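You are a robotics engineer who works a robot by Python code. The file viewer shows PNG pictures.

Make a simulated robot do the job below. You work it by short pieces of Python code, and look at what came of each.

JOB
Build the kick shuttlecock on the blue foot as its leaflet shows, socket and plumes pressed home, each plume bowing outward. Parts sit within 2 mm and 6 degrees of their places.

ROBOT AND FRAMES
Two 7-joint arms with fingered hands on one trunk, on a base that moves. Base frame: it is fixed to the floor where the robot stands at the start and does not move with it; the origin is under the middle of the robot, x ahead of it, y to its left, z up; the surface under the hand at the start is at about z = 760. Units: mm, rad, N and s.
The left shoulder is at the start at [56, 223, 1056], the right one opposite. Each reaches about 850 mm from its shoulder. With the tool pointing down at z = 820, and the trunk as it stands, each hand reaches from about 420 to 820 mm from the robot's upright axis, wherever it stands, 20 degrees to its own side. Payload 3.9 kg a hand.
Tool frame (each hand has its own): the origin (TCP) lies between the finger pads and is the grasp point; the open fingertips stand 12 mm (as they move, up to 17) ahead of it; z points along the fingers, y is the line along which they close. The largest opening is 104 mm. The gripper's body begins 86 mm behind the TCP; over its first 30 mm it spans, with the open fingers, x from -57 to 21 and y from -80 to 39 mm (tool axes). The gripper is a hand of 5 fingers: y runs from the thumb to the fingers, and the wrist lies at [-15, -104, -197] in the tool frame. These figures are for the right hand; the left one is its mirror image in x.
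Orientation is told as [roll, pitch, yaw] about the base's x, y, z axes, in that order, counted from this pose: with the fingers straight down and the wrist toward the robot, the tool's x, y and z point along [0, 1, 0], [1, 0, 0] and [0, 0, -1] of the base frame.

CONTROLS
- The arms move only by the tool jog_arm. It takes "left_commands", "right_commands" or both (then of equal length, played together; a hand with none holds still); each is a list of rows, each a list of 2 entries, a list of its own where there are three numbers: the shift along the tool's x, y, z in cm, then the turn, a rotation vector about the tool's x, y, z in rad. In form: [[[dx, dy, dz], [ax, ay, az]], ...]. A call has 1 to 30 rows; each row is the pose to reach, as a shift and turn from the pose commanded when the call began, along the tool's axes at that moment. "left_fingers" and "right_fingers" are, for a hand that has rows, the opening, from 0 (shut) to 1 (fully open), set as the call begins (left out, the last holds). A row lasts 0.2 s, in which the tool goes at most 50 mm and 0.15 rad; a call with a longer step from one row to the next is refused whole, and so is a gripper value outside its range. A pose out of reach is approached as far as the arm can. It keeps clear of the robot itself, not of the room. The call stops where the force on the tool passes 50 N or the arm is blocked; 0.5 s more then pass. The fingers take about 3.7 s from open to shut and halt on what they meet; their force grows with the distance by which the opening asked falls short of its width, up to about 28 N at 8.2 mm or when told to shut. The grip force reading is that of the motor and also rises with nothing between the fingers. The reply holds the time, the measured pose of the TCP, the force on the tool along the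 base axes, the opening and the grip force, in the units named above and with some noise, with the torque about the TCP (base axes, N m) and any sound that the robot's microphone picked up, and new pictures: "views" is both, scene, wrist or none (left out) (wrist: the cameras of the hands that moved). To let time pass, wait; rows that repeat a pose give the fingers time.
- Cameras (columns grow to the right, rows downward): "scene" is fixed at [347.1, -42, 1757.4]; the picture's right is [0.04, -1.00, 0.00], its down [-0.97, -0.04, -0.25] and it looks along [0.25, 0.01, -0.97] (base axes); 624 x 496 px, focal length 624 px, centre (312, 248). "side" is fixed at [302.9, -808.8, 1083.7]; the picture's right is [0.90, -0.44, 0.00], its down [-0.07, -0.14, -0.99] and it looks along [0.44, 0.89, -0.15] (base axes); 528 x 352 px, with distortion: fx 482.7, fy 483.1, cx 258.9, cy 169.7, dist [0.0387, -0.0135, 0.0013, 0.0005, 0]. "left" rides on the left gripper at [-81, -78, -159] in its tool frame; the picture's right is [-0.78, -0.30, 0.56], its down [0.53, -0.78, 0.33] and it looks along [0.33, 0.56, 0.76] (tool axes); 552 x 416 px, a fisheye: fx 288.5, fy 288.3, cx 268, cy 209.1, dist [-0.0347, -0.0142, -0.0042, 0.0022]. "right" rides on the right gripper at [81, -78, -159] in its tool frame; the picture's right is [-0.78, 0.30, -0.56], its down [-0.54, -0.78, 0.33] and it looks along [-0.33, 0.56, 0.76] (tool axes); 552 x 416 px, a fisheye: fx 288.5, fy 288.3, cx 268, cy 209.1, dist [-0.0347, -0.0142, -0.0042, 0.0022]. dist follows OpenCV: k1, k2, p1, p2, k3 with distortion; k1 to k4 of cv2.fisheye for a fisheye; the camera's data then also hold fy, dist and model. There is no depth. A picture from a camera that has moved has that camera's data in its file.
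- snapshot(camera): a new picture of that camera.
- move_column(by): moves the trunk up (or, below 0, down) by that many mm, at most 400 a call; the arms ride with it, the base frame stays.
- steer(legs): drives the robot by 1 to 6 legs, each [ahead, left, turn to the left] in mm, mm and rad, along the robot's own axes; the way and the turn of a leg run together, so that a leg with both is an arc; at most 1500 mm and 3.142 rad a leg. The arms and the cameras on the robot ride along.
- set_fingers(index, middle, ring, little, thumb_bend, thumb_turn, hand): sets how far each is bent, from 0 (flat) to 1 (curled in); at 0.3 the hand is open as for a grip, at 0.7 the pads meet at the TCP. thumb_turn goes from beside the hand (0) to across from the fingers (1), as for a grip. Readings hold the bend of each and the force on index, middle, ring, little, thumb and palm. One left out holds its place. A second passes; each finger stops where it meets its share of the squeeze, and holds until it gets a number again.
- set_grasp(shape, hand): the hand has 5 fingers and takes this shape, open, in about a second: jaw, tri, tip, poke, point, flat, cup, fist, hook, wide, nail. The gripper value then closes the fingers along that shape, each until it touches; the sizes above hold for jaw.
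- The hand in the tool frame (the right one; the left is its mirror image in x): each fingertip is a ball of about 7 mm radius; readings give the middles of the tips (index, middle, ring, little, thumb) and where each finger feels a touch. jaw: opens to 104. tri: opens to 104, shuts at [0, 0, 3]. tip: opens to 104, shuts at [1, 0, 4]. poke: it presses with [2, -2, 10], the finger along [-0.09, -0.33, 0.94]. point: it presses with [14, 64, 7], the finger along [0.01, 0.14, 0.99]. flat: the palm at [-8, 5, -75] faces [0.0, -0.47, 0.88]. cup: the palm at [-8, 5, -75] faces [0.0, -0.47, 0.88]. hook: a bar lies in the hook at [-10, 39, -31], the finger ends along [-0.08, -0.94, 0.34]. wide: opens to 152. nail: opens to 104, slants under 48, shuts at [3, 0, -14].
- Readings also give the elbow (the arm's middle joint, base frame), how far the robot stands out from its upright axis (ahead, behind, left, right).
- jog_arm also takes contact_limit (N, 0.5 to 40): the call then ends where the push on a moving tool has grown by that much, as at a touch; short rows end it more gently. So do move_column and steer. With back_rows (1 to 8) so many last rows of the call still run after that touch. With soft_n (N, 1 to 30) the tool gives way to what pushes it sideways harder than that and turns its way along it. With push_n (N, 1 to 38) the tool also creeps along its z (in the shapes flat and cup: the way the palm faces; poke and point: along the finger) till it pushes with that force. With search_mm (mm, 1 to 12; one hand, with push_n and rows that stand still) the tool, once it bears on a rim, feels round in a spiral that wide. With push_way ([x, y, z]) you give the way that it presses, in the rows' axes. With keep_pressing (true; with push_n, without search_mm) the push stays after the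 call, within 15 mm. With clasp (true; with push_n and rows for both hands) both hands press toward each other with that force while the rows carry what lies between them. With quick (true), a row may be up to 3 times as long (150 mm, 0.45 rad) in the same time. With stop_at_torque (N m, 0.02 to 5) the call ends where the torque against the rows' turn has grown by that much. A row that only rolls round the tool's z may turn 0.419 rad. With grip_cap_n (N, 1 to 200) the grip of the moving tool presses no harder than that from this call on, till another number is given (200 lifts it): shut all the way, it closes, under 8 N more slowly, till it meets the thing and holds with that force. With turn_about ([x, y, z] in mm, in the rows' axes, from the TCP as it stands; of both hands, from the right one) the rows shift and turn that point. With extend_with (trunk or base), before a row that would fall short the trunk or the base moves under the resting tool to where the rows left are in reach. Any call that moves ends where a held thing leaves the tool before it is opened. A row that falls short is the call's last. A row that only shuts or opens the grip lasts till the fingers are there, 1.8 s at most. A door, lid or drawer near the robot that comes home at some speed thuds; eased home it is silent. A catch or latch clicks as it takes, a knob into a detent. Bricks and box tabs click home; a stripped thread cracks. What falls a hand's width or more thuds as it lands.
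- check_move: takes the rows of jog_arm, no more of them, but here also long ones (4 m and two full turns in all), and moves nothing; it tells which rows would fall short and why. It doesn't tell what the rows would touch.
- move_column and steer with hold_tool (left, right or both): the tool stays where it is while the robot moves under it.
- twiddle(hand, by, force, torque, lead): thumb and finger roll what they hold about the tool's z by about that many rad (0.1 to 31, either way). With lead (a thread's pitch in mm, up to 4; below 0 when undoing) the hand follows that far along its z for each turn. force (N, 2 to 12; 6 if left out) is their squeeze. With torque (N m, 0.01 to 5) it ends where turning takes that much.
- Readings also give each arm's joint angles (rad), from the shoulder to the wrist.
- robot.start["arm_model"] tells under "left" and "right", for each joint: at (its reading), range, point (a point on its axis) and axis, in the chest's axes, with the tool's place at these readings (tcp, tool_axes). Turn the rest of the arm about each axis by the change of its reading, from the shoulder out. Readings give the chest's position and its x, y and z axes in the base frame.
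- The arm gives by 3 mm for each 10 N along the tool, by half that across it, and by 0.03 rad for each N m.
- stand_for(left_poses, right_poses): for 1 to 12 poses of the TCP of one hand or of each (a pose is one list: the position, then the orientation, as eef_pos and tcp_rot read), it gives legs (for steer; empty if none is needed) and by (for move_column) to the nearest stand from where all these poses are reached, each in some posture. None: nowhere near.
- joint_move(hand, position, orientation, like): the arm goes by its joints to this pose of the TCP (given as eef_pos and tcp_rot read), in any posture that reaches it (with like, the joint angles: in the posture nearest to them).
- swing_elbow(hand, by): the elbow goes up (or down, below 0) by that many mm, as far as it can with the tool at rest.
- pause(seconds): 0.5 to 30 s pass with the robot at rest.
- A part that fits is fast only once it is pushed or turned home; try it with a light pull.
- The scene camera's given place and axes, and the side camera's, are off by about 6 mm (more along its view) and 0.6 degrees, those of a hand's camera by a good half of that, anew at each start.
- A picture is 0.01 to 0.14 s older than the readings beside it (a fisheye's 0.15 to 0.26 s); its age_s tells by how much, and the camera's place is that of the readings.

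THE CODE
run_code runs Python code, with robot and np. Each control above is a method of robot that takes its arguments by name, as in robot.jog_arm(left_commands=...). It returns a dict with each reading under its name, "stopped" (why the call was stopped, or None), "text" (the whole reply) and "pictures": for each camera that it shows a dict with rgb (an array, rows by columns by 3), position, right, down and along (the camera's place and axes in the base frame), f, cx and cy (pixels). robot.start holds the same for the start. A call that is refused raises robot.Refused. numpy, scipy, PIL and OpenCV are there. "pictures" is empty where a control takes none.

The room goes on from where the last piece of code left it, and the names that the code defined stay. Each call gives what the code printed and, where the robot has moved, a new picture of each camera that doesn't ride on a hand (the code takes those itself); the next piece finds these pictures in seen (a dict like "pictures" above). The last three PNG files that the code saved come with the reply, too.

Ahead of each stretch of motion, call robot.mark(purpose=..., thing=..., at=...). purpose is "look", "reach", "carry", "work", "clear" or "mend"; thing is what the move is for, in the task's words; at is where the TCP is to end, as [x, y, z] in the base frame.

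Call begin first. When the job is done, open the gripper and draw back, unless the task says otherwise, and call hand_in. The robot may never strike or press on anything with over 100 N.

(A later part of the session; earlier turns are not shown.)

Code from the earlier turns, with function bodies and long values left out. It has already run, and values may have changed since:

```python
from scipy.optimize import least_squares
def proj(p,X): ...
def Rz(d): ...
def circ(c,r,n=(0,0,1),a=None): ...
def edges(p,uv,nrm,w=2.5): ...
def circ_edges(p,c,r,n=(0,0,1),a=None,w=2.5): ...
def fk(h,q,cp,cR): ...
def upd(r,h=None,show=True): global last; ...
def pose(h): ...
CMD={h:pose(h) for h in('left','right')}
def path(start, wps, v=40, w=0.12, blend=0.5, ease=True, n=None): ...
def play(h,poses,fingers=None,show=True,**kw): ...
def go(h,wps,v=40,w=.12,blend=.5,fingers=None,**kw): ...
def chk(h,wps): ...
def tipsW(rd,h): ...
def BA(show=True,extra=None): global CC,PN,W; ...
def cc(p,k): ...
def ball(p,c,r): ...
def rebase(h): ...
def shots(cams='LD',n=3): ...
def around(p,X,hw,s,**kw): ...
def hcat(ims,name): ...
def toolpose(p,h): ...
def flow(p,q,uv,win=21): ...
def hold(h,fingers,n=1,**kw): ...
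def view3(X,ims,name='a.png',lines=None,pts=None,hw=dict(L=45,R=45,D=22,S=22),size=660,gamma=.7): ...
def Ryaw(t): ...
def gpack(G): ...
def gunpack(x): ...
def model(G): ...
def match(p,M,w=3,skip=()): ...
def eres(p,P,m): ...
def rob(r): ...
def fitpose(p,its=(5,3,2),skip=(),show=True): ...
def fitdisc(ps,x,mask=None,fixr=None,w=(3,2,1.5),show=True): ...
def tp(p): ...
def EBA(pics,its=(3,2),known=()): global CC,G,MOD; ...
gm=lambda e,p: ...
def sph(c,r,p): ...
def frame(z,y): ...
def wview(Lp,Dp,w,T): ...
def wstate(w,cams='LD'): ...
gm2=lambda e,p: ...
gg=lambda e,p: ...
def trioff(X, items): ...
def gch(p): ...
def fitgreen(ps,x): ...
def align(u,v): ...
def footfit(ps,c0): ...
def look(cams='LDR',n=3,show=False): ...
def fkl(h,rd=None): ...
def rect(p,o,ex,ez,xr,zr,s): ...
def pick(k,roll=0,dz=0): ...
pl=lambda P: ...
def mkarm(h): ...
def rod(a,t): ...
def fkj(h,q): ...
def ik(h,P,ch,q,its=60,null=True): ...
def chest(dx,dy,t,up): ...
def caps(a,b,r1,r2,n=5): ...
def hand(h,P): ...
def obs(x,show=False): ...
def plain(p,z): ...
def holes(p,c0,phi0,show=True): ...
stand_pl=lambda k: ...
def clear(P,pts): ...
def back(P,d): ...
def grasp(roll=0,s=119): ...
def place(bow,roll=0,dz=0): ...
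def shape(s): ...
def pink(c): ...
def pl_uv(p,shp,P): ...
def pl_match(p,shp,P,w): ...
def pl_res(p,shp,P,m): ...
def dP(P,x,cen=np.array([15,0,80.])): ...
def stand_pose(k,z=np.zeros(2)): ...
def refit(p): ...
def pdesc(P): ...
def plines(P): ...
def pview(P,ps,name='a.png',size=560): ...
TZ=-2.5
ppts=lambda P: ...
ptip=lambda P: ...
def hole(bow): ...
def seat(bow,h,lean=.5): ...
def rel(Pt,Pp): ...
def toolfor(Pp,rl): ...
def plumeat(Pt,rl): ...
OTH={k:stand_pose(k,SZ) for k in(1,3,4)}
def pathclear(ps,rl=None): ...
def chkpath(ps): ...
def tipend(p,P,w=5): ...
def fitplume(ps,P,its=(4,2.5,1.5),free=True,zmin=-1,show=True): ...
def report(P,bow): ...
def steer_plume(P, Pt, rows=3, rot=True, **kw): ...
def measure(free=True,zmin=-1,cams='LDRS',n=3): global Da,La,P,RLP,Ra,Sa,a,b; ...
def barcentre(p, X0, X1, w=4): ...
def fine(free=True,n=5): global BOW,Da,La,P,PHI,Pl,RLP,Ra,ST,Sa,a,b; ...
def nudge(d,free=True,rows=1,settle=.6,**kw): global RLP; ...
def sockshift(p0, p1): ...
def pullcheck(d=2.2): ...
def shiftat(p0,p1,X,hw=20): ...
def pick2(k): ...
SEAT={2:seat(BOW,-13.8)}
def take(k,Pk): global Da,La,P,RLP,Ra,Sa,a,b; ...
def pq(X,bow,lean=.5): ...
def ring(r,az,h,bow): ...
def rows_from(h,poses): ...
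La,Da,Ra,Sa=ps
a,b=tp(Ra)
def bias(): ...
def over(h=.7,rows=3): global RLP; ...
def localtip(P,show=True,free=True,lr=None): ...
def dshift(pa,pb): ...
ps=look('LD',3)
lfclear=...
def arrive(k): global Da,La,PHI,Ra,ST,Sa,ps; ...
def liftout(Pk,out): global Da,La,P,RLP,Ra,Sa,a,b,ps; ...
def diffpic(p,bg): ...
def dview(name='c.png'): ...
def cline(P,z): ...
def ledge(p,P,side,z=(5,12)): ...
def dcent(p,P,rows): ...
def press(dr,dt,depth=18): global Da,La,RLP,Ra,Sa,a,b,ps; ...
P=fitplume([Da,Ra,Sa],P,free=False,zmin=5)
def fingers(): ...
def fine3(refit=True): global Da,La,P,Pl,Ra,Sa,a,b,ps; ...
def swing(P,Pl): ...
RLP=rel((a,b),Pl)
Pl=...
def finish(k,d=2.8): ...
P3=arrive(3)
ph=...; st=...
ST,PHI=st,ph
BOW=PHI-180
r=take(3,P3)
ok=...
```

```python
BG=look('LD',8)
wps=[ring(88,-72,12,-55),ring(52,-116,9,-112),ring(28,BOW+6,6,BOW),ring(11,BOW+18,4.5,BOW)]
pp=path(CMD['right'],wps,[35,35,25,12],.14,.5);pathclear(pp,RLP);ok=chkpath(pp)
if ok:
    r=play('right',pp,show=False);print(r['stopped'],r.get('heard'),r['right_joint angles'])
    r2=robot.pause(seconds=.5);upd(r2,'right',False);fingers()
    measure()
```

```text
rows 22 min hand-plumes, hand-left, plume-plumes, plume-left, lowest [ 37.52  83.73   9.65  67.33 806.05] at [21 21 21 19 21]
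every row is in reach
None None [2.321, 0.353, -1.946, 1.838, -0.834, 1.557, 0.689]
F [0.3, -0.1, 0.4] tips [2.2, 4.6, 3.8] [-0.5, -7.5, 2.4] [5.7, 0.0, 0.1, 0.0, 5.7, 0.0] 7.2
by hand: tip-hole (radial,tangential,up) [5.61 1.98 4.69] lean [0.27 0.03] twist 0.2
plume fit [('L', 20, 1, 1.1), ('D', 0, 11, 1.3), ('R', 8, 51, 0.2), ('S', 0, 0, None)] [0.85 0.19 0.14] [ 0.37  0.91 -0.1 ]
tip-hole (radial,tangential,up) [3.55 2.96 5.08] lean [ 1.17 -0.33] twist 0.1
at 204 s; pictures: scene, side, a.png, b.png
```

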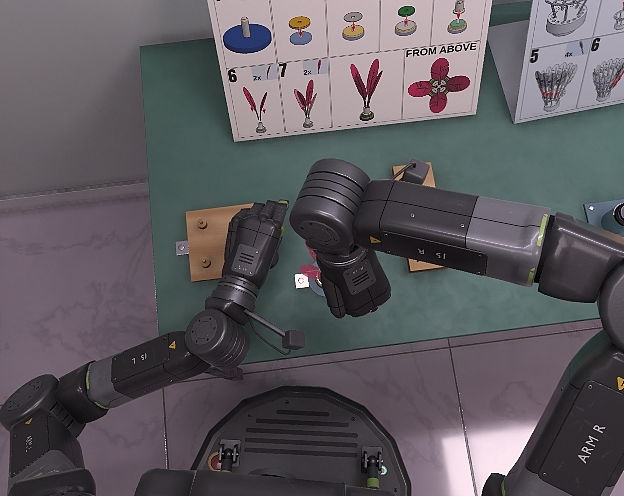

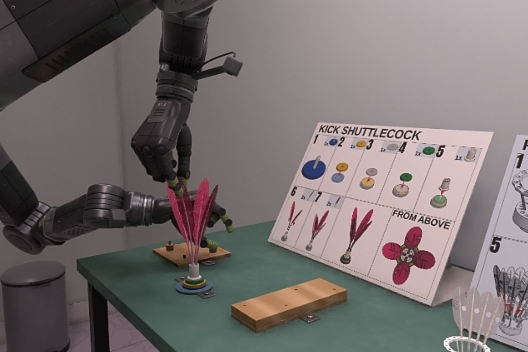

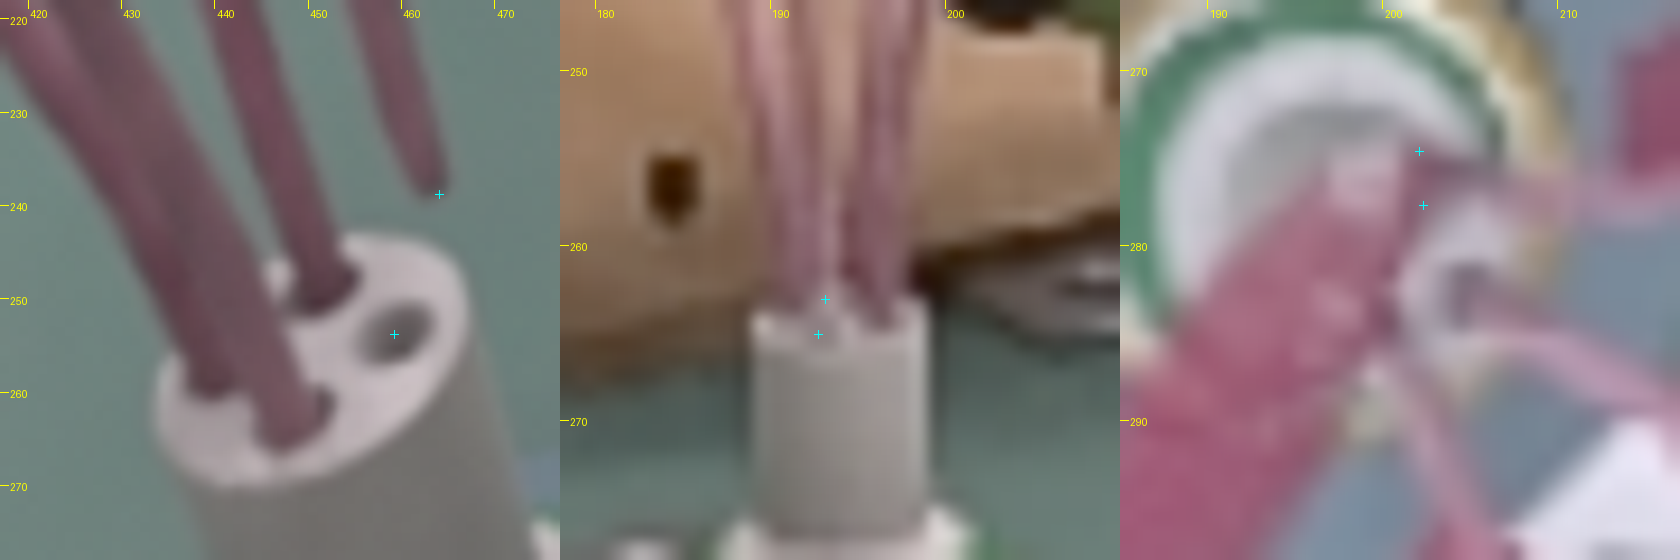

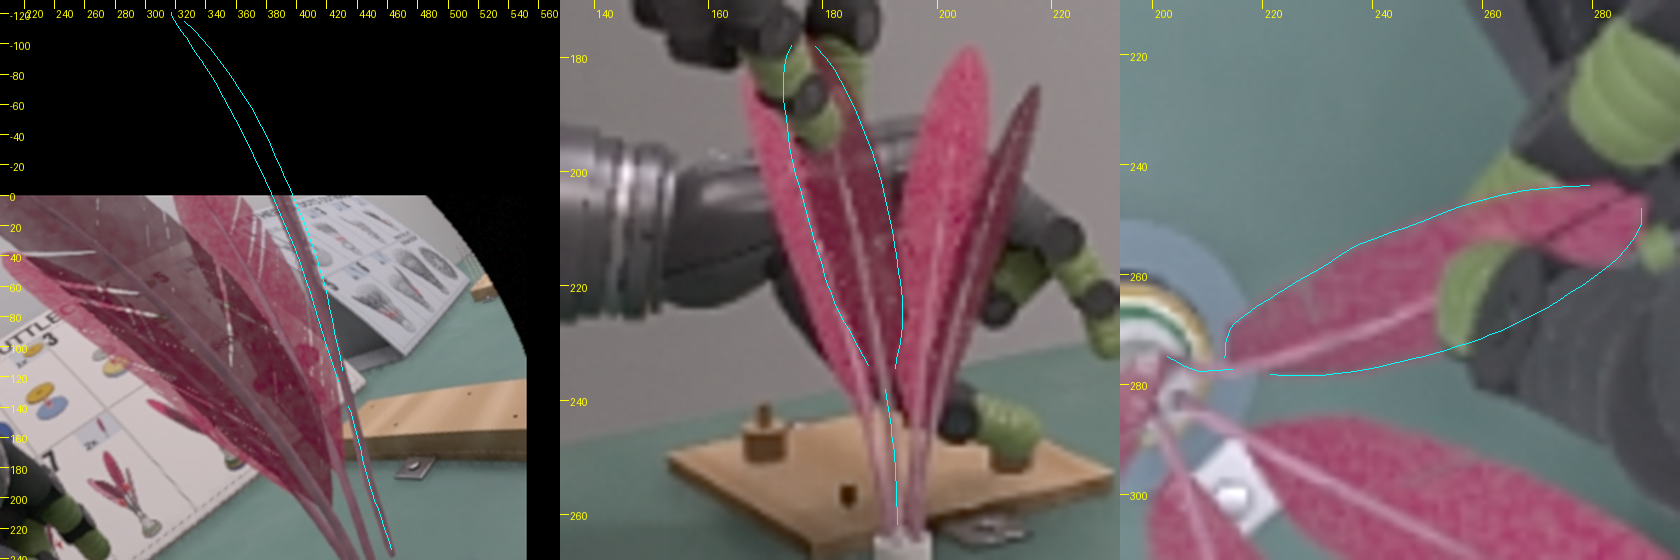

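```python
def fine4(refit=False):
    global La,Da,Ra,Sa,P,Pl,a,b,ps
    La,Da,Ra,Sa=ps=look('LDR',8)+look('S',1);a,b=tp(Ra);P=plumeat((a,b),RLP);print('by hand ',end='');report(P,BOW)
    Pl=P;L=La['fit']
    for it in range(2):
        X=cline(Pl,[2.5,9]);bb=barcentre(L,X[0],X[1]);e,d,g=tipend(L,Pl);dd=dcent(Da,Pl,range(245,253));t0=ptip(Pl)
        f=lambda x:[(proj(L,bb[0]+x)[0]-bb[1])@bb[2],(proj(L,t0+x)[0]-e)@d,x[:2]@[.95,-.31]-dd.mean()-.1]
        x=least_squares(f,np.zeros(3)).x;Pl=(Pl[0]+x,Pl[1])
    print('local ',end='');report(Pl,BOW);print(dd,bb[3],g);holes(L,ST,PHI)
    ql=cline(Pl,np.arange(.85,36));hl=circ(hole(BOW),2.15);q=diffpic(Da,BG[1]);s=q['rgb']@[0,-1,1.];q['rgb']=np.clip(128+4*(q['rgb']-128),0,255).astype(np.uint8)
    hcat([around(L,hole(BOW)+[0,0,3],16,15,grid=5,gamma=.7,lines=[proj(L,l) for l in [hl,circ(ql[0],1.2)]]),
      around(Ra['fit'],hole(BOW),10,24,grid=5,gamma=.7,lines=[proj(Ra['fit'],l) for l in [ql]+[circ(hole(BOW+90*k),2.15) for k in range(4)]])]+
      [around(x,hole(BOW)+[0,0,18],15,16,grid=5,gamma=.7,lines=[proj(Da['fit'],l) for l in [hl,ql]]) for x in (Da['fit'],q)],'a.png')
    print(np.arange(187,198)+.5);pr=proj(q,ql)
    for y in range(244,260,2):print(y,s[y,187:198].round(0),round(float(np.interp(y+.5,pr[::-1,1],pr[::-1,0])),2))
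RLP=rel((a,b),P);fine4()
g=np.float32(Da['fit']['rgb']).mean(2)[268:275].mean(0);print(proj(Da['fit'],ST+[0,0,-13])[0],g[185:203].round())
```

```text
by hand tip-hole (radial,tangential,up) [3.53 2.95 5.13] lean [ 1.16 -0.33] twist 0.1
local tip-hole (radial,tangential,up) [3.42 2.49 5.29] lean [ 1.16 -0.33] twist 0.1
[ 0.06 -0.03 -0.23 -0.2  -0.16 -0.1  -0.17 -0.11] 37.44074372729425 14.385543118126837
holes [554.34 -46.76] 42.32570449440309 [4.64 2.17] 65 0.7706015951343947
[187.5 188.5 189.5 190.5 191.5 192.5 193.5 194.5 195.5 196.5 197.5]
244 [-1.  1.  3. 11. 20. 16.  7.  1. -1.  0.  0.] 191.71
246 [-1. -1.  3. 11. 20. 20. 11.  2.  0. -2. -1.] 192.0
248 [-1. -1.  1.  9. 17. 20. 12.  3.  0. -2. -1.] 192.23
250 [-2.  0.  1.  5. 16. 20. 13.  2. -3. -3. -2.] 192.38
252 [ 0.  0.  0.  5. 14. 19. 14.  4. -1. -3. -1.] 192.51
254 [-1.  0. -1.  4. 13. 18. 13.  5. -1. -1.  0.] 192.61
256 [ 0.  0. -1.  2. 10. 16. 14.  5.  0. -1.  1.] 192.7
258 [ 2.  2.  2.  3. 10. 17. 16.  8.  1. -1. -2.] 192.78
[194.27 271.52] [ 64.  63.  62.  58.  80.  82.  87.  94. 100. 106. 113. 116. 120. 125.  67.  67.  69.  70.]
at 204 s; pictures: a.png
```

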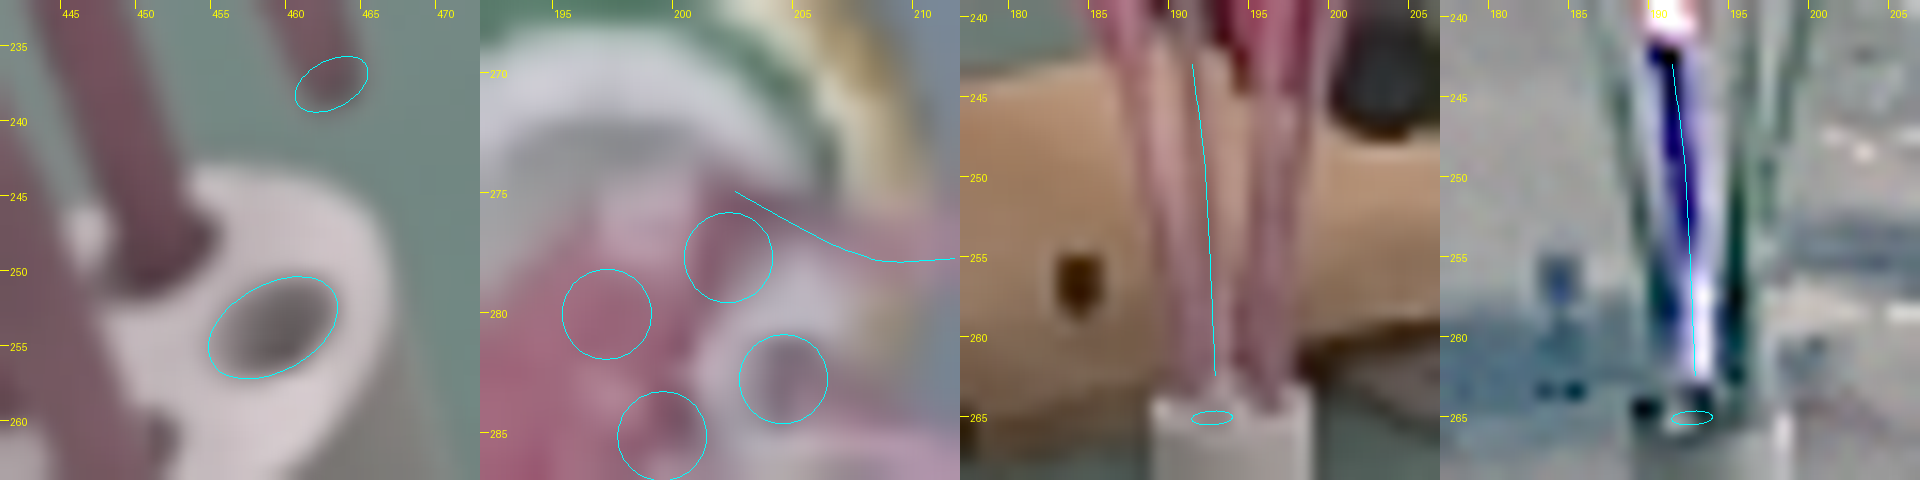

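```python
Pl=swing(P,(Pl[0]+.25*np.array([.93,-.37,-.7]),Pl[1]))
RLP=rel((a,b),Pl);CMD['right']=(a,CMD['right'][1])
r=steer_plume(Pl,seat(BOW,.5),rows=3,show=False);r2=robot.pause(seconds=.6);upd(r2,'right',False);fingers();fine4()
```

```text
F [0.5, -0.3, 0.3] tips [2.2, 4.6, 3.8] [-0.5, -7.5, 2.4] [5.7, 0.0, 0.1, 0.1, 5.7, 0.0] 7.1
by hand tip-hole (radial,tangential,up) [-0.69 -0.16  0.69] lean [0.81 0.11] twist -0.4
local tip-hole (radial,tangential,up) [-1.02 -0.49  0.84] lean [0.81 0.11] twist -0.4
[-0.04 -0.06 -0.14 -0.17 -0.18 -0.15 -0.13  0.02] 17.596638687955334 5.522600027249384
holes [554.38 -46.81] 41.62499278058365 [4.6  2.19] 55 0.82988744370234
[187.5 188.5 189.5 190.5 191.5 192.5 193.5 194.5 195.5 196.5 197.5]
244 [-1.  1.  5. 15. 19. 14.  5.  1. -1. -1.  0.] 191.53
246 [-1.  0.  5. 13. 19. 16.  9.  3.  0. -2. -1.] 191.78
248 [-1. -1.  2. 11. 19. 19.  9.  2. -1. -1. -1.] 192.04
250 [-1. -1.  2.  8. 19. 21. 12.  3. -2. -2. -1.] 192.23
252 [ 0. -1.  0.  7. 18. 21. 15.  5.  0. -3. -1.] 192.35
254 [-1. -1. -1.  6. 17. 21. 13.  4. -1. -2.  0.] 192.45
256 [ 0. -1. -1.  3. 11. 15. 11.  2. -1. -2.  1.] 192.53
258 [ 2.  1.  0.  2.  7. 12. 10.  3.  0. -1. -2.] 192.6
at 206 s; pictures: scene, side, a.png
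```

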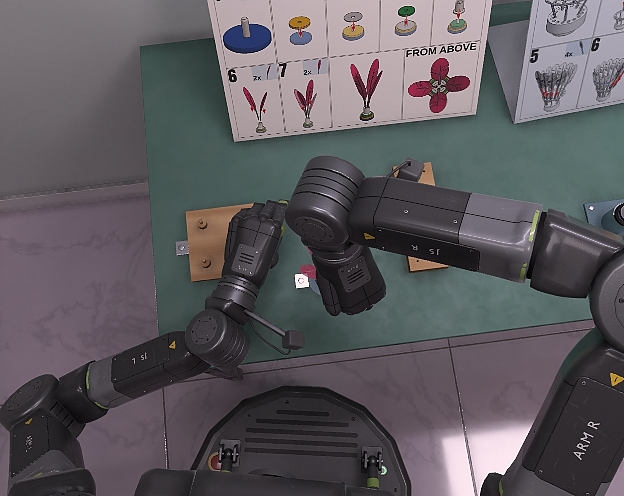

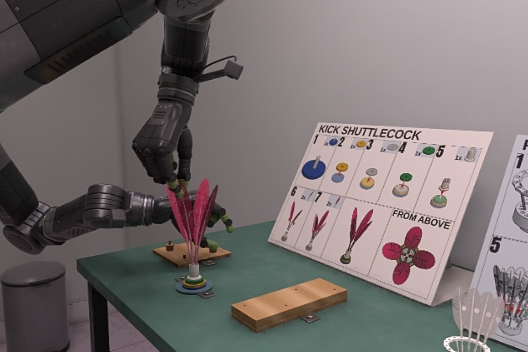

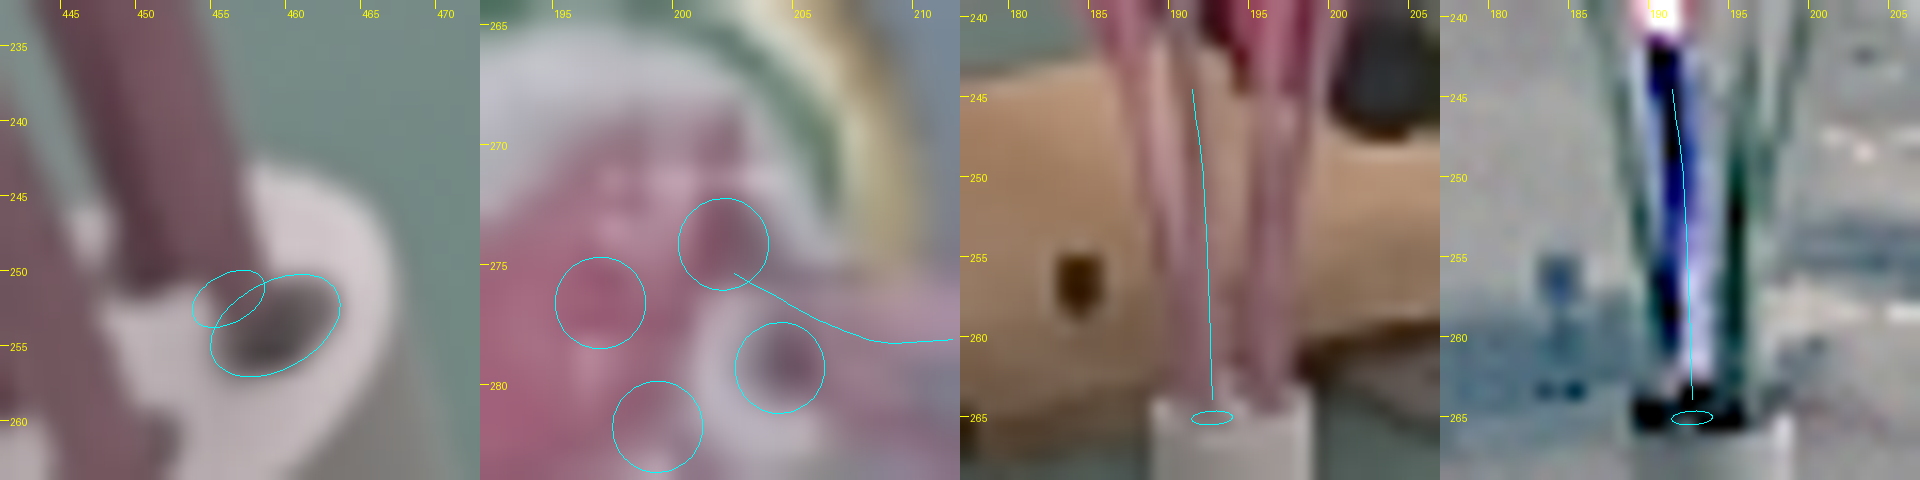

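```python
def loc5(P):
    Pl=P
    for it in range(2):
        eL=ledge(La['fit'],Pl,1,(7,13));dl=eL[0]-1.36;dd=dcent(Da,Pl,range(245,253))
        x=np.linalg.solve([eL[1][:2],[.95,-.31]],[dl,dd.mean()+.35]);Pl=(Pl[0]+np.r_[x,0],Pl[1])
    print('edge ',end='');report(Pl,BOW);return Pl
Pl=loc5(P);e=(ptip(Pl)-hole(BOW))@Rz(BOW)
if np.hypot(e[0]+.65,e[1]+.1)<.5:
    Pl=swing(P,Pl);RLP=rel((a,b),Pl);c,Rc=CMD['right']
    r=play('right',[(c+Rz(BOW)@[-e[0],-e[1],-.5],Rc)],show=False);r2=robot.pause(seconds=.6);upd(r2,'right',False);fingers();fine4();Pl=loc5(P)
    e=(ptip(Pl)-hole(BOW))@Rz(BOW)
    if np.hypot(*e[:2])<.35:
        Pl=swing(P,Pl);r=press(-e[0]/2,-e[1]/2,17.5);fingers()
```

```text
edge tip-hole (radial,tangential,up) [-0.63  0.03  0.69] lean [0.81 0.11] twist -0.4
F [-0.3, -0.4, 0.5] tips [2.2, 4.6, 3.8] [-0.5, -7.5, 2.4] [5.7, 0.1, 0.0, 0.0, 5.8, 0.0] 7.1
by hand tip-hole (radial,tangential,up) [-0.7   0.12  0.79] lean [0.77 0.04] twist -0.5
local tip-hole (radial,tangential,up) [-1.   -0.42  1.  ] lean [0.77 0.04] twist -0.5
[ 0.04  0.   -0.24 -0.22 -0.23 -0.17 -0.08  0.07] 18.093055493978692 5.5384339241218905
holes [554.41 -46.83] 41.39349677885021 [4.59 2.19] 55 0.8271601589590601
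[187.5 188.5 189.5 190.5 191.5 192.5 193.5 194.5 195.5 196.5 197.5]
244 [ 0.  2.  5. 14. 20. 15.  6.  1.  0.  0.  1.] 191.54
246 [ 0.  0.  4. 13. 20. 17.  9.  2.  0. -1. -1.] 191.8
248 [-1. -1.  3. 11. 20. 19.  9.  2.  0. -1.  0.] 192.06
250 [-1. -1.  2.  8. 18. 20. 12.  3. -2. -3. -1.] 192.25
252 [ 0.  0.  0.  5. 17. 20. 15.  4.  0. -2.  0.] 192.37
254 [-1. -1. -1.  5. 15. 20. 15.  4. -1. -1.  1.] 192.47
256 [ 0. -1. -1.  3. 12. 17. 13.  4.  0.  0.  1.] 192.55
258 [ 2.  2.  1.  2.  7. 13. 11.  4.  0. -1. -2.] 192.62
edge tip-hole (radial,tangential,up) [-0.64  0.08  0.79] lean [0.77 0.04] twist -0.5
at 207 s; pictures: scene, side, a.png
```

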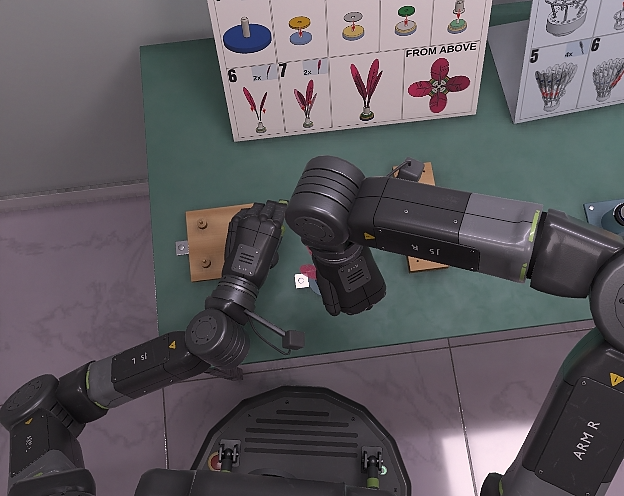

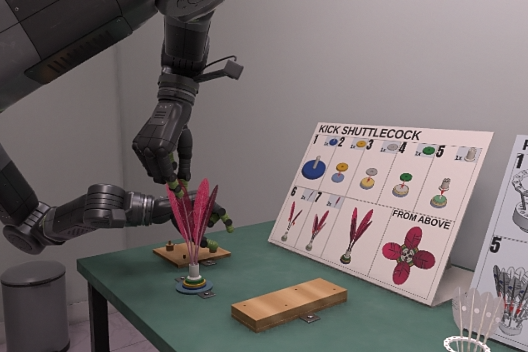

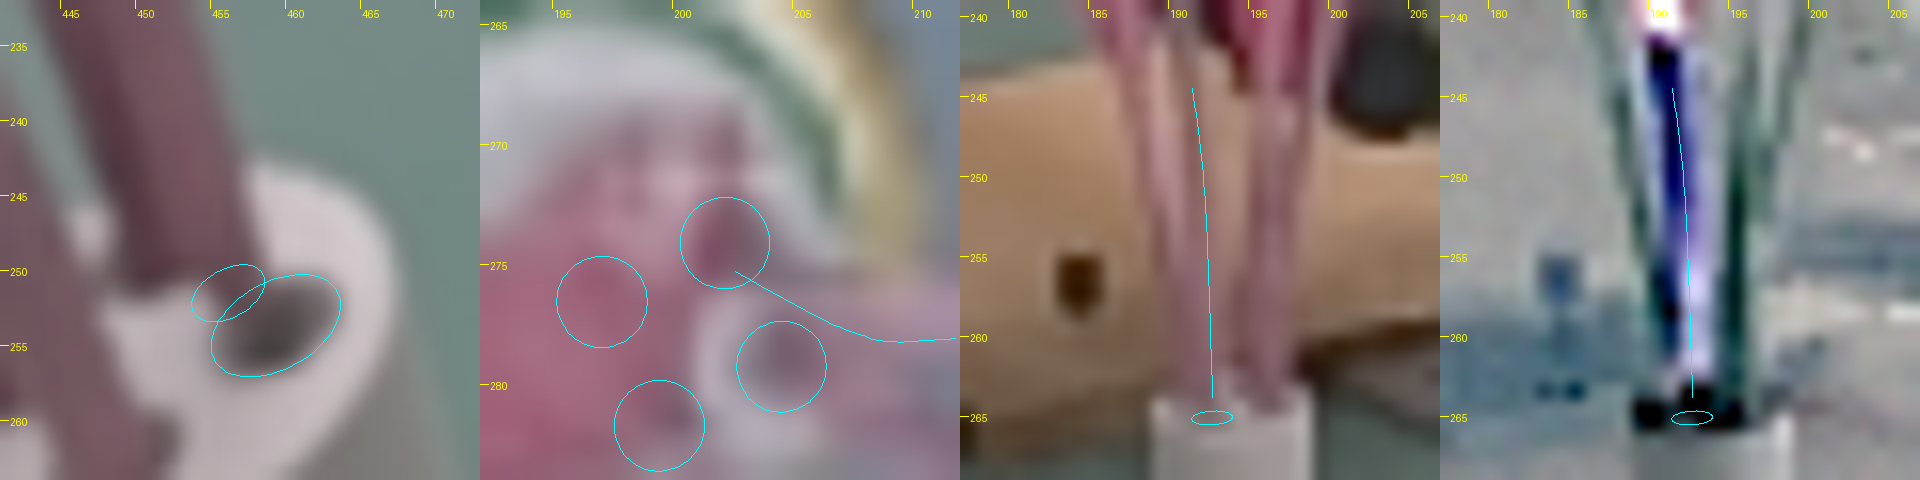

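```python
Pl=swing(P,Pl);RLP=rel((a,b),Pl);c,Rc=CMD['right']
r=play('right',[(c+Rz(BOW)@[.55,-.05,-.6],Rc)],show=False);r2=robot.pause(seconds=.6);upd(r2,'right',False);fingers();fine4();Pl=loc5(P)
e=(ptip(Pl)-hole(BOW))@Rz(BOW)
if np.hypot(*e[:2])<.4:
    Pl=swing(P,Pl);r=press(-e[0]/2,-e[1]/2,17.5);fingers()
```

```text
F [-0.3, 0.5, 0.9] tips [2.8, 3.7, 4.0] [1.1, -7.1, 2.6] [5.9, 0.1, 0.0, 0.0, 5.9, 0.1] 7.7
by hand tip-hole (radial,tangential,up) [ 0.64  0.11 -0.21] lean [0.79 0.13] twist -0.5
local tip-hole (radial,tangential,up) [ 0.46  0.22 -0.47] lean [0.79 0.13] twist -0.5
[-0.16 -0.05 -0.13 -0.08 -0.12 -0.12 -0.13  0.02] 15.36960035924442 5.675434717787173
holes [554.41 -46.83] 41.50619178208801 [4.61 2.22] 58 0.834545505267234
[187.5 188.5 189.5 190.5 191.5 192.5 193.5 194.5 195.5 196.5 197.5]
244 [-1.  2.  8. 17. 19. 13.  4.  1.  0.  0.  0.] 191.49
246 [ 0.  0.  6. 16. 20. 16.  8.  3.  0. -1. -2.] 191.6
248 [-1.  0.  3. 13. 20. 18.  8.  2.  0. -1. -1.] 191.87
250 [-1. -1.  2. 10. 20. 20. 11.  2. -1. -2. -1.] 192.1
252 [ 0.  0.  1.  9. 20. 21. 15.  5.  0. -2. -1.] 192.25
254 [-1. -1.  0.  7. 17. 20. 13.  3. -1. -1.  0.] 192.36
256 [ 0.  0.  0.  5. 12. 16. 12.  3. -1. -1.  1.] 192.45
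258 [ 2.  1.  1.  3.  8. 14. 10.  3.  0. -2. -2.] 192.52
edge tip-hole (radial,tangential,up) [ 0.45  0.48 -0.21] lean [0.79 0.13] twist -0.5
at 208 s; pictures: scene, side, a.png
```

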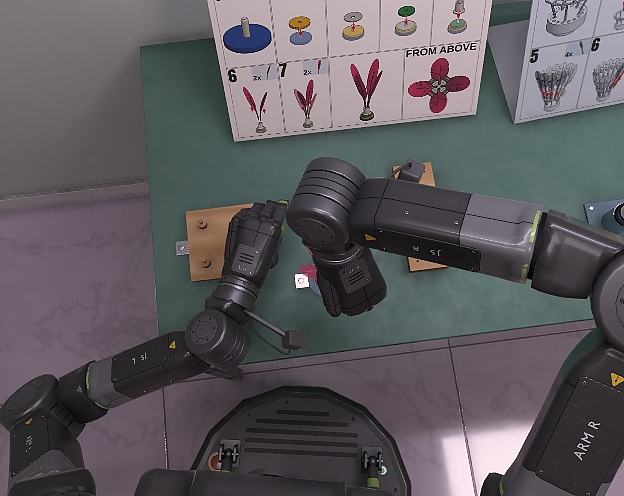

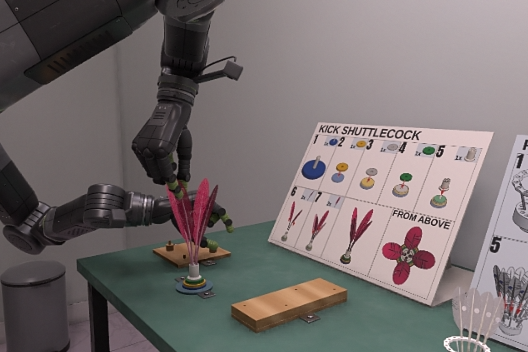

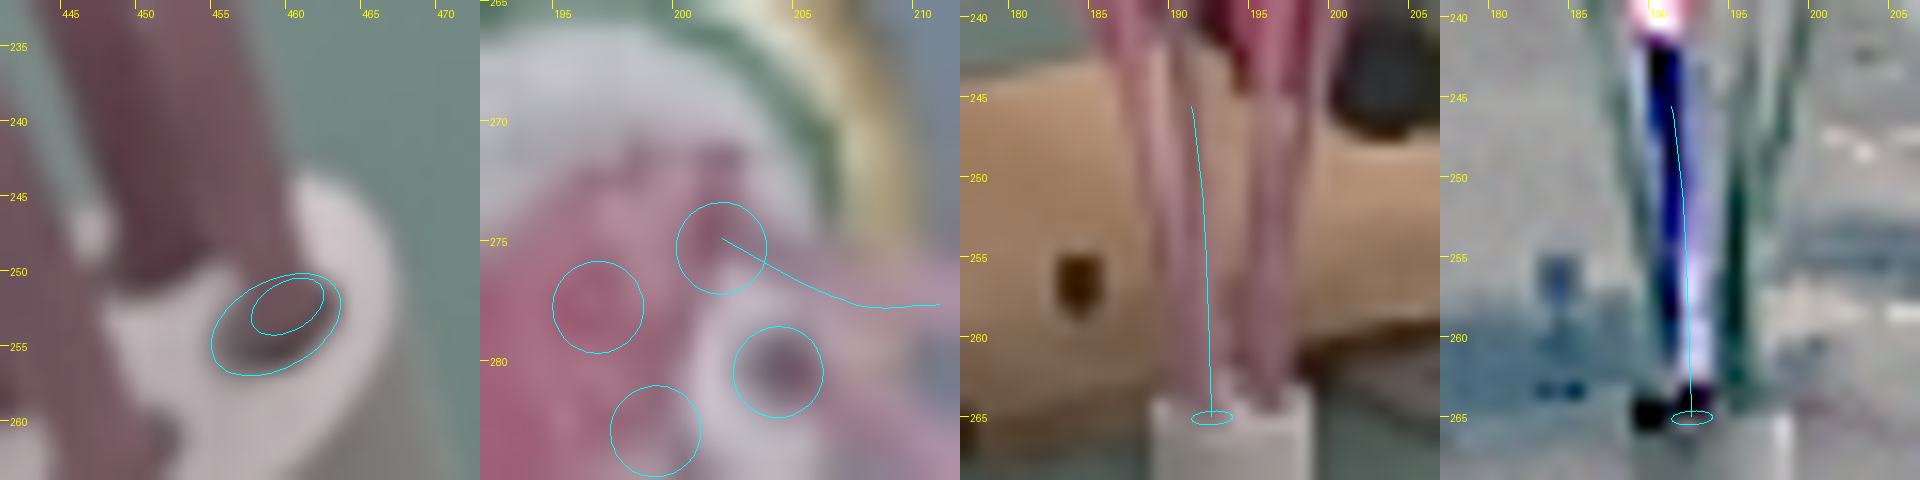

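```python
Pl=swing(P,Pl);r=press(-.45,-.3,17);fingers()
```

```text
stopped in row 6 (right hand): the force on the tool changed by as much as was asked; the commanded pose now lies on the row's line, as far along as the tool got F [0.3, -0.8, 1.1] heard None [6.3, 0.0, 0.1, 0.0, 6.5, 0.0]
tip-hole (radial,tangential,up) [ 0.57 -0.43 -0.7 ] lean [ 0.86 -0.04] twist -0.5
F [0.3, -0.8, 1.1] tips [2.7, 4.6, 3.6] [1.2, -7.0, 3.7] [6.3, 0.0, 0.1, 0.0, 6.5, 0.0] 6.5
at 210 s; pictures: scene, side, a.png, b.png
```

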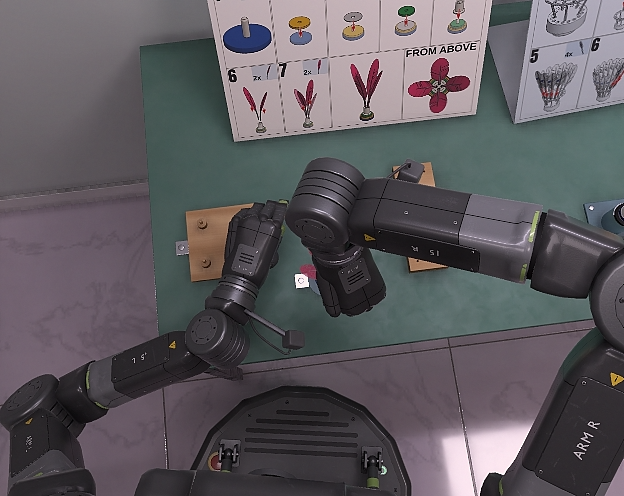

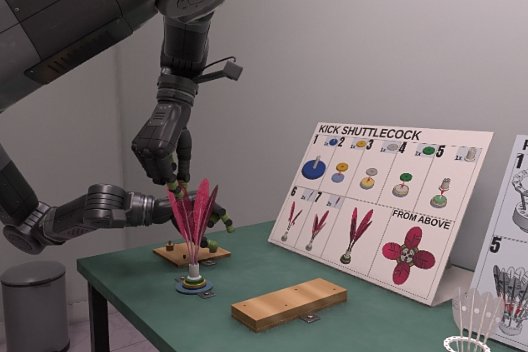

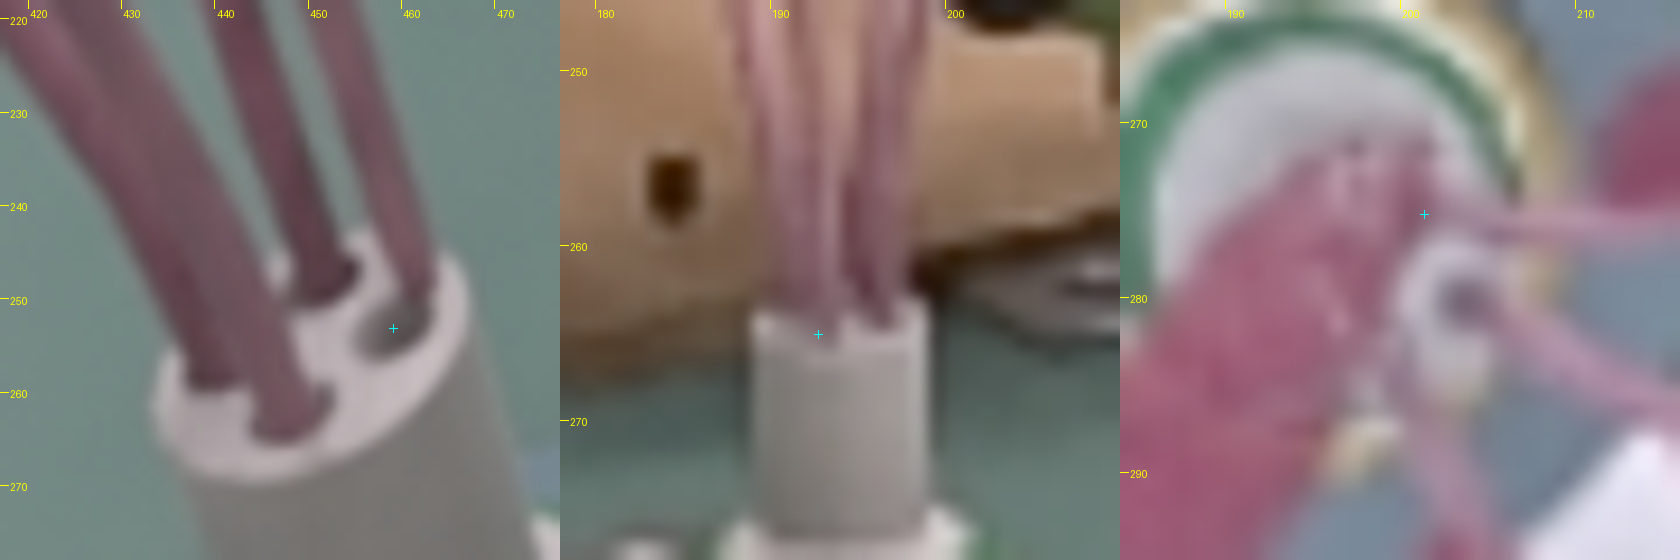

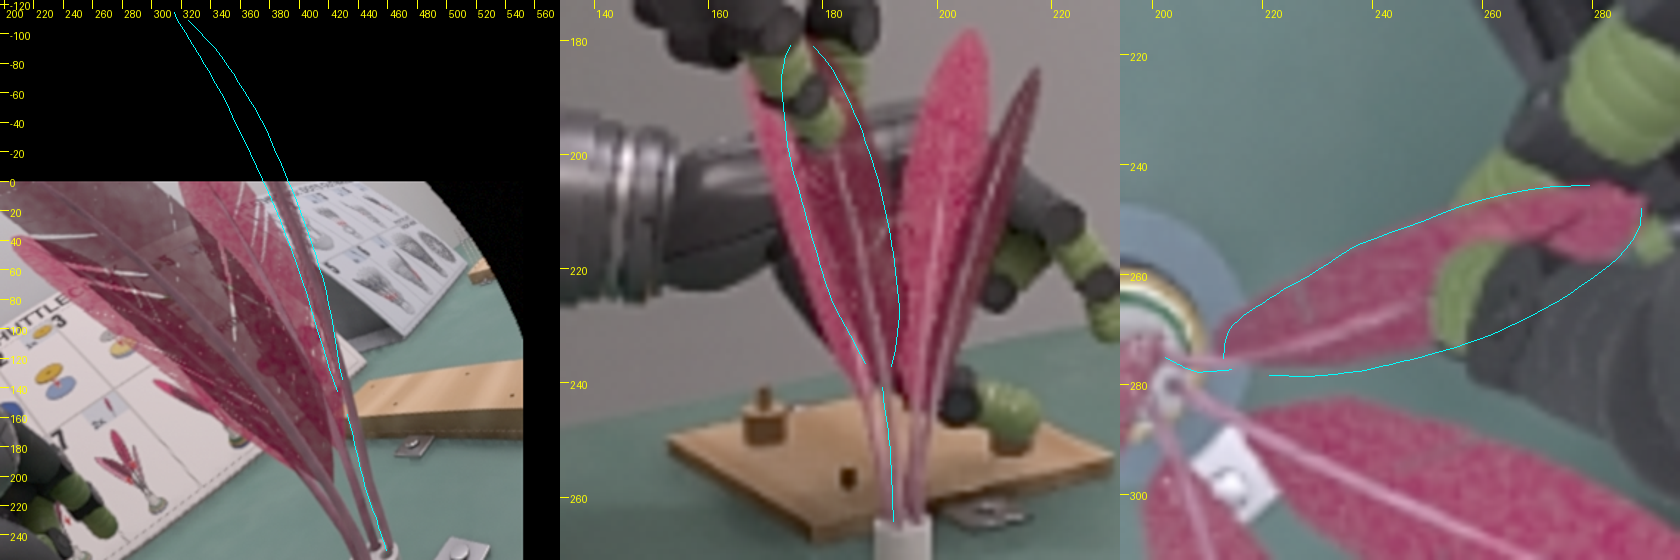

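```python
fine4();Pq=loc5(Pl)
Pv=fitplume([La,Da,Ra],swing(P,Pl),its=(2.5,1.5,1.5),free=False,zmin=4);report(Pv,BOW);report(swing(P,Pl),BOW);pview(Pv,[La,Da,Ra],'b.png')
```

```text
by hand tip-hole (radial,tangential,up) [ 0.57 -0.44 -0.68] lean [ 0.86 -0.04] twist -0.5
local tip-hole (radial,tangential,up) [ 1.56  2.06 -5.01] lean [ 0.86 -0.04] twist -0.5
[-0.34 -0.19 -0.09  0.27  0.33  0.4   0.28  0.29] 16.59136673359254 3.984487371756937
holes [554.39 -46.79] 41.86829161481395 [4.64 2.22] 61 0.7294534932195544
[187.5 188.5 189.5 190.5 191.5 192.5 193.5 194.5 195.5 196.5 197.5]
244 [-2.  1.  3. 13. 20. 16.  7.  1.  0. -1.  0.] 192.13
246 [-1. -1.  4. 11. 19. 19. 11.  3. -1. -2. -1.] 192.13
248 [-1. -2.  1.  7. 16. 20. 12.  1. -1. -2. -1.] 192.13
250 [-1. -2. -1.  3. 14. 20. 14.  2. -3. -4. -2.] 192.39
252 [-1.  0. -1.  4. 14. 21. 18.  7.  0. -3. -3.] 192.66
254 [-1. -1.  0.  4. 14. 22. 19.  8.  0. -2.  0.] 192.86
256 [ 0.  0.  0.  3. 11. 18. 19.  9.  1.  0.  1.] 192.98
258 [ 2.  1.  2.  2.  8. 16. 16.  9.  2. -1. -1.] 193.09
edge tip-hole (radial,tangential,up) [ 1.14  2.1  -5.01] lean [ 0.86 -0.04] twist -0.5
plume fit [('L', 17, 0, 0.2), ('D', 0, 11, 0.4), ('R', 5, 47, 0.4)] [ 0.17 -0.37  2.55] [-0.13 -0.17  3.32]
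tip-hole (radial,tangential,up) [ 1.95  1.4  -2.53] lean [-0.13 -0.9 ] twist 2.6
tip-hole (radial,tangential,up) [ 1.56  2.06 -5.01] lean [ 0.04 -1.03] twist -0.7
at 210 s; pictures: a.png, b.png
```

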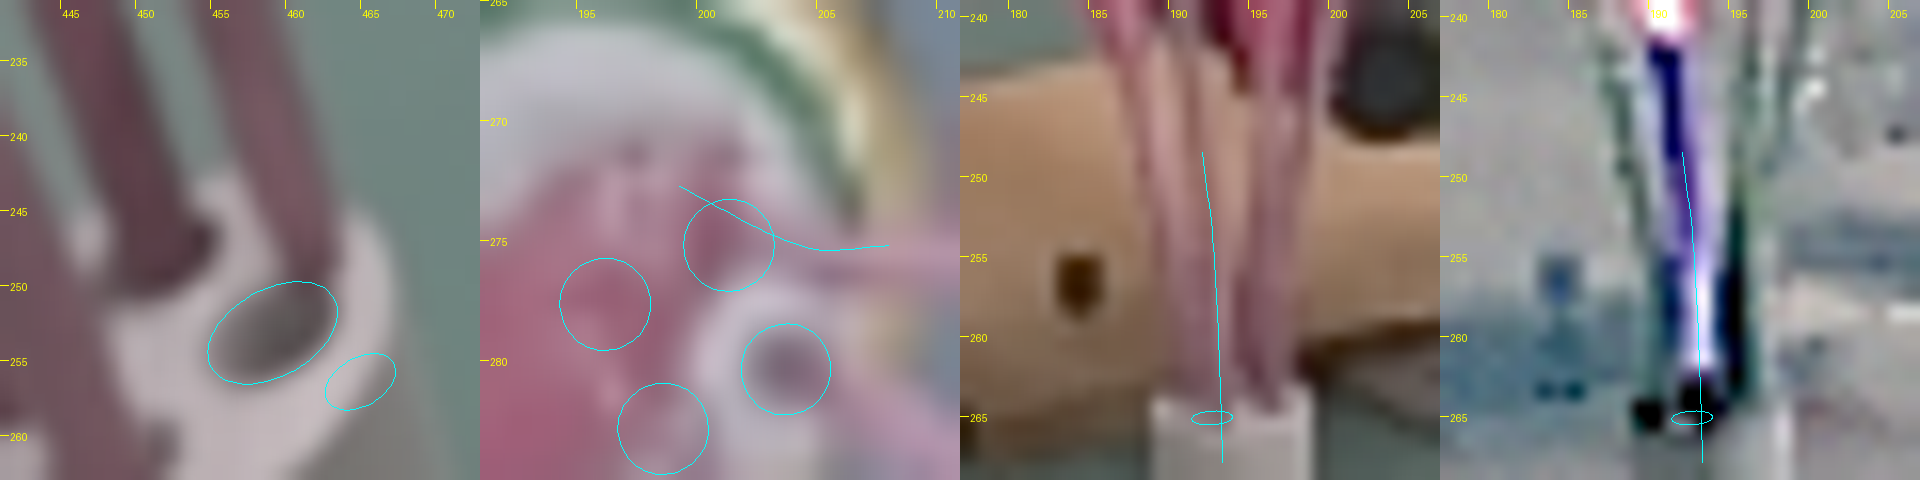

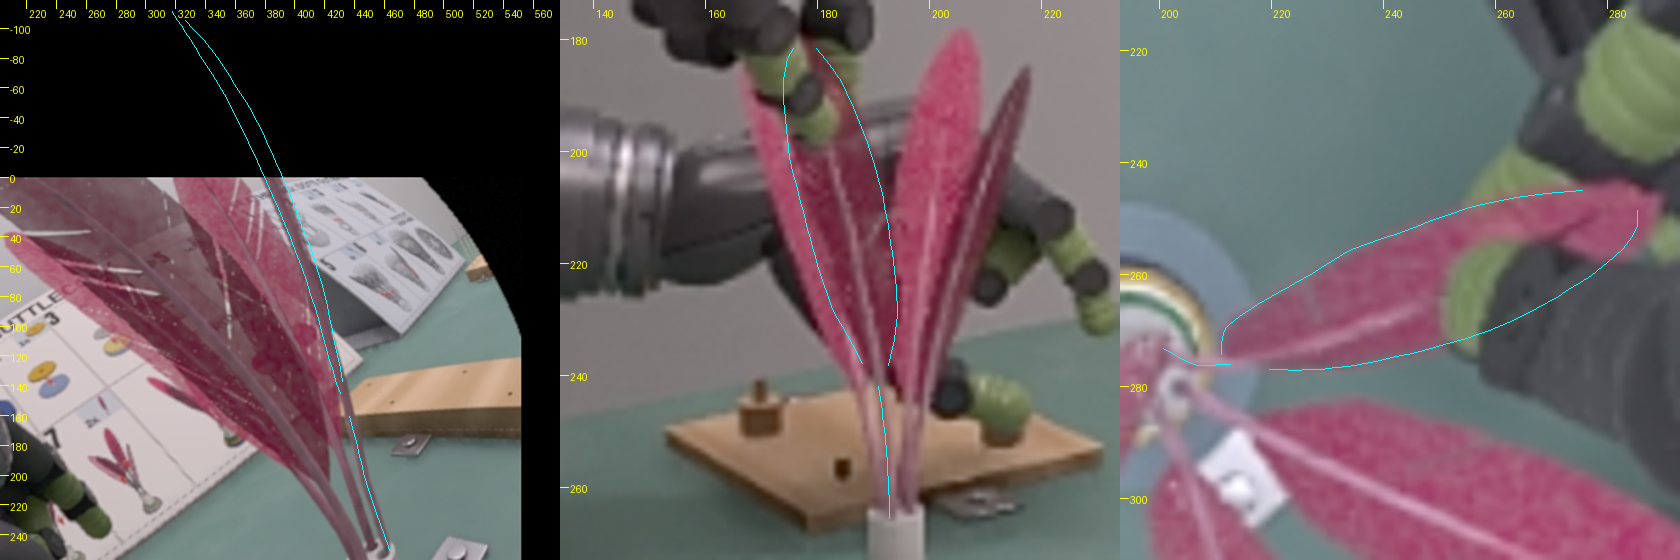

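```python
x=least_squares(lambda x:proj(La['fit'],np.r_[x,ST[2]])[0]-[461.7,249.0],hole(BOW)[:2]).x;print('by L on plane',(np.r_[x,ST[2]]-hole(BOW))@Rz(BOW))
Pq=loc5(P);Pq=loc5(swing(P,Pq))
tip=(ptip(Pq)+np.r_[x,0])/2;tip[2]=ST[2]-.8
q=P[0]+P[1]@[31,0,131];Rt=Rz(2.6)@P[1];Pt=(q-Rt@[31,0,131],Rt);Pl=swing(Pt,(tip-TZ*Rt[:,2],Rt));report(Pl,BOW)
RLP=rel((a,b),Pl);CMD['right']=(a,b);c,Rc=CMD['right'];T=toolfor(seat(BOW,.3),RLP)
robot.mark(purpose='mend',thing='plume',at=[float(v) for v in T[0]])
Pm=(Pl[0]+[0,0,1.8],Pl[1])
r=play('right',[toolfor(Pm,RLP),toolfor(seat(BOW,1.2),RLP)],show=False);r2=robot.pause(seconds=.8);upd(r2,'right',False);fingers();fine4();Pl=loc5(P)
```

```text
by L on plane [0.96 2.48 0.  ]
edge tip-hole (radial,tangential,up) [ 1.35  1.97 -0.68] lean [ 0.86 -0.04] twist -0.5
edge tip-hole (radial,tangential,up) [ 1.32  2.37 -0.68] lean [ 0.54 -1.03] twist -0.7
tip-hole (radial,tangential,up) [ 1.14  2.43 -0.8 ] lean [ 0.62 -1.78] twist 1.7
F [-0.2, 0.1, -0.8] tips [2.7, 4.6, 3.6] [1.2, -7.0, 3.7] [6.1, 0.0, 0.0, 0.0, 6.1, 0.1] 7.1
by hand tip-hole (radial,tangential,up) [-1.05  0.11  1.  ] lean [ 0.42 -0.08] twist 0.5
local tip-hole (radial,tangential,up) [-0.55  0.13  0.82] lean [ 0.42 -0.08] twist 0.5
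[ 0.1   0.01 -0.15 -0.19 -0.19 -0.19 -0.05  0.04] 17.563087214569723 7.028793134830846
holes [554.37 -46.8 ] 41.65044272077093 [4.61 2.16] 57 0.852882904824503
[187.5 188.5 189.5 190.5 191.5 192.5 193.5 194.5 195.5 196.5 197.5]
244 [ 0.  1.  3. 11. 18. 15.  6.  0. -1. -1.  0.] 191.74
246 [-1. -1.  2. 11. 18. 18. 10.  3.  0. -1. -1.] 191.97
248 [-1. -2.  1.  9. 17. 20. 11.  3. -1. -1.  0.] 192.22
250 [-1. -1.  1.  6. 16. 21. 13.  3. -2. -3. -1.] 192.42
252 [ 0.  0.  0.  4. 15. 20. 15.  5.  0. -2. -2.] 192.53
254 [-1.  0. -1.  4. 15. 20. 14.  4. -1.  0.  1.] 192.63
256 [ 0.  1. -1.  3. 11. 17. 14.  6.  0.  0.  1.] 192.71
258 [ 2.  2.  2.  3.  8. 15. 13.  5.  1. -1. -2.] 192.78
edge tip-hole (radial,tangential,up) [-0.45  0.46  1.  ] lean [ 0.42 -0.08] twist 0.5
at 211 s; pictures: scene, side, a.png
```

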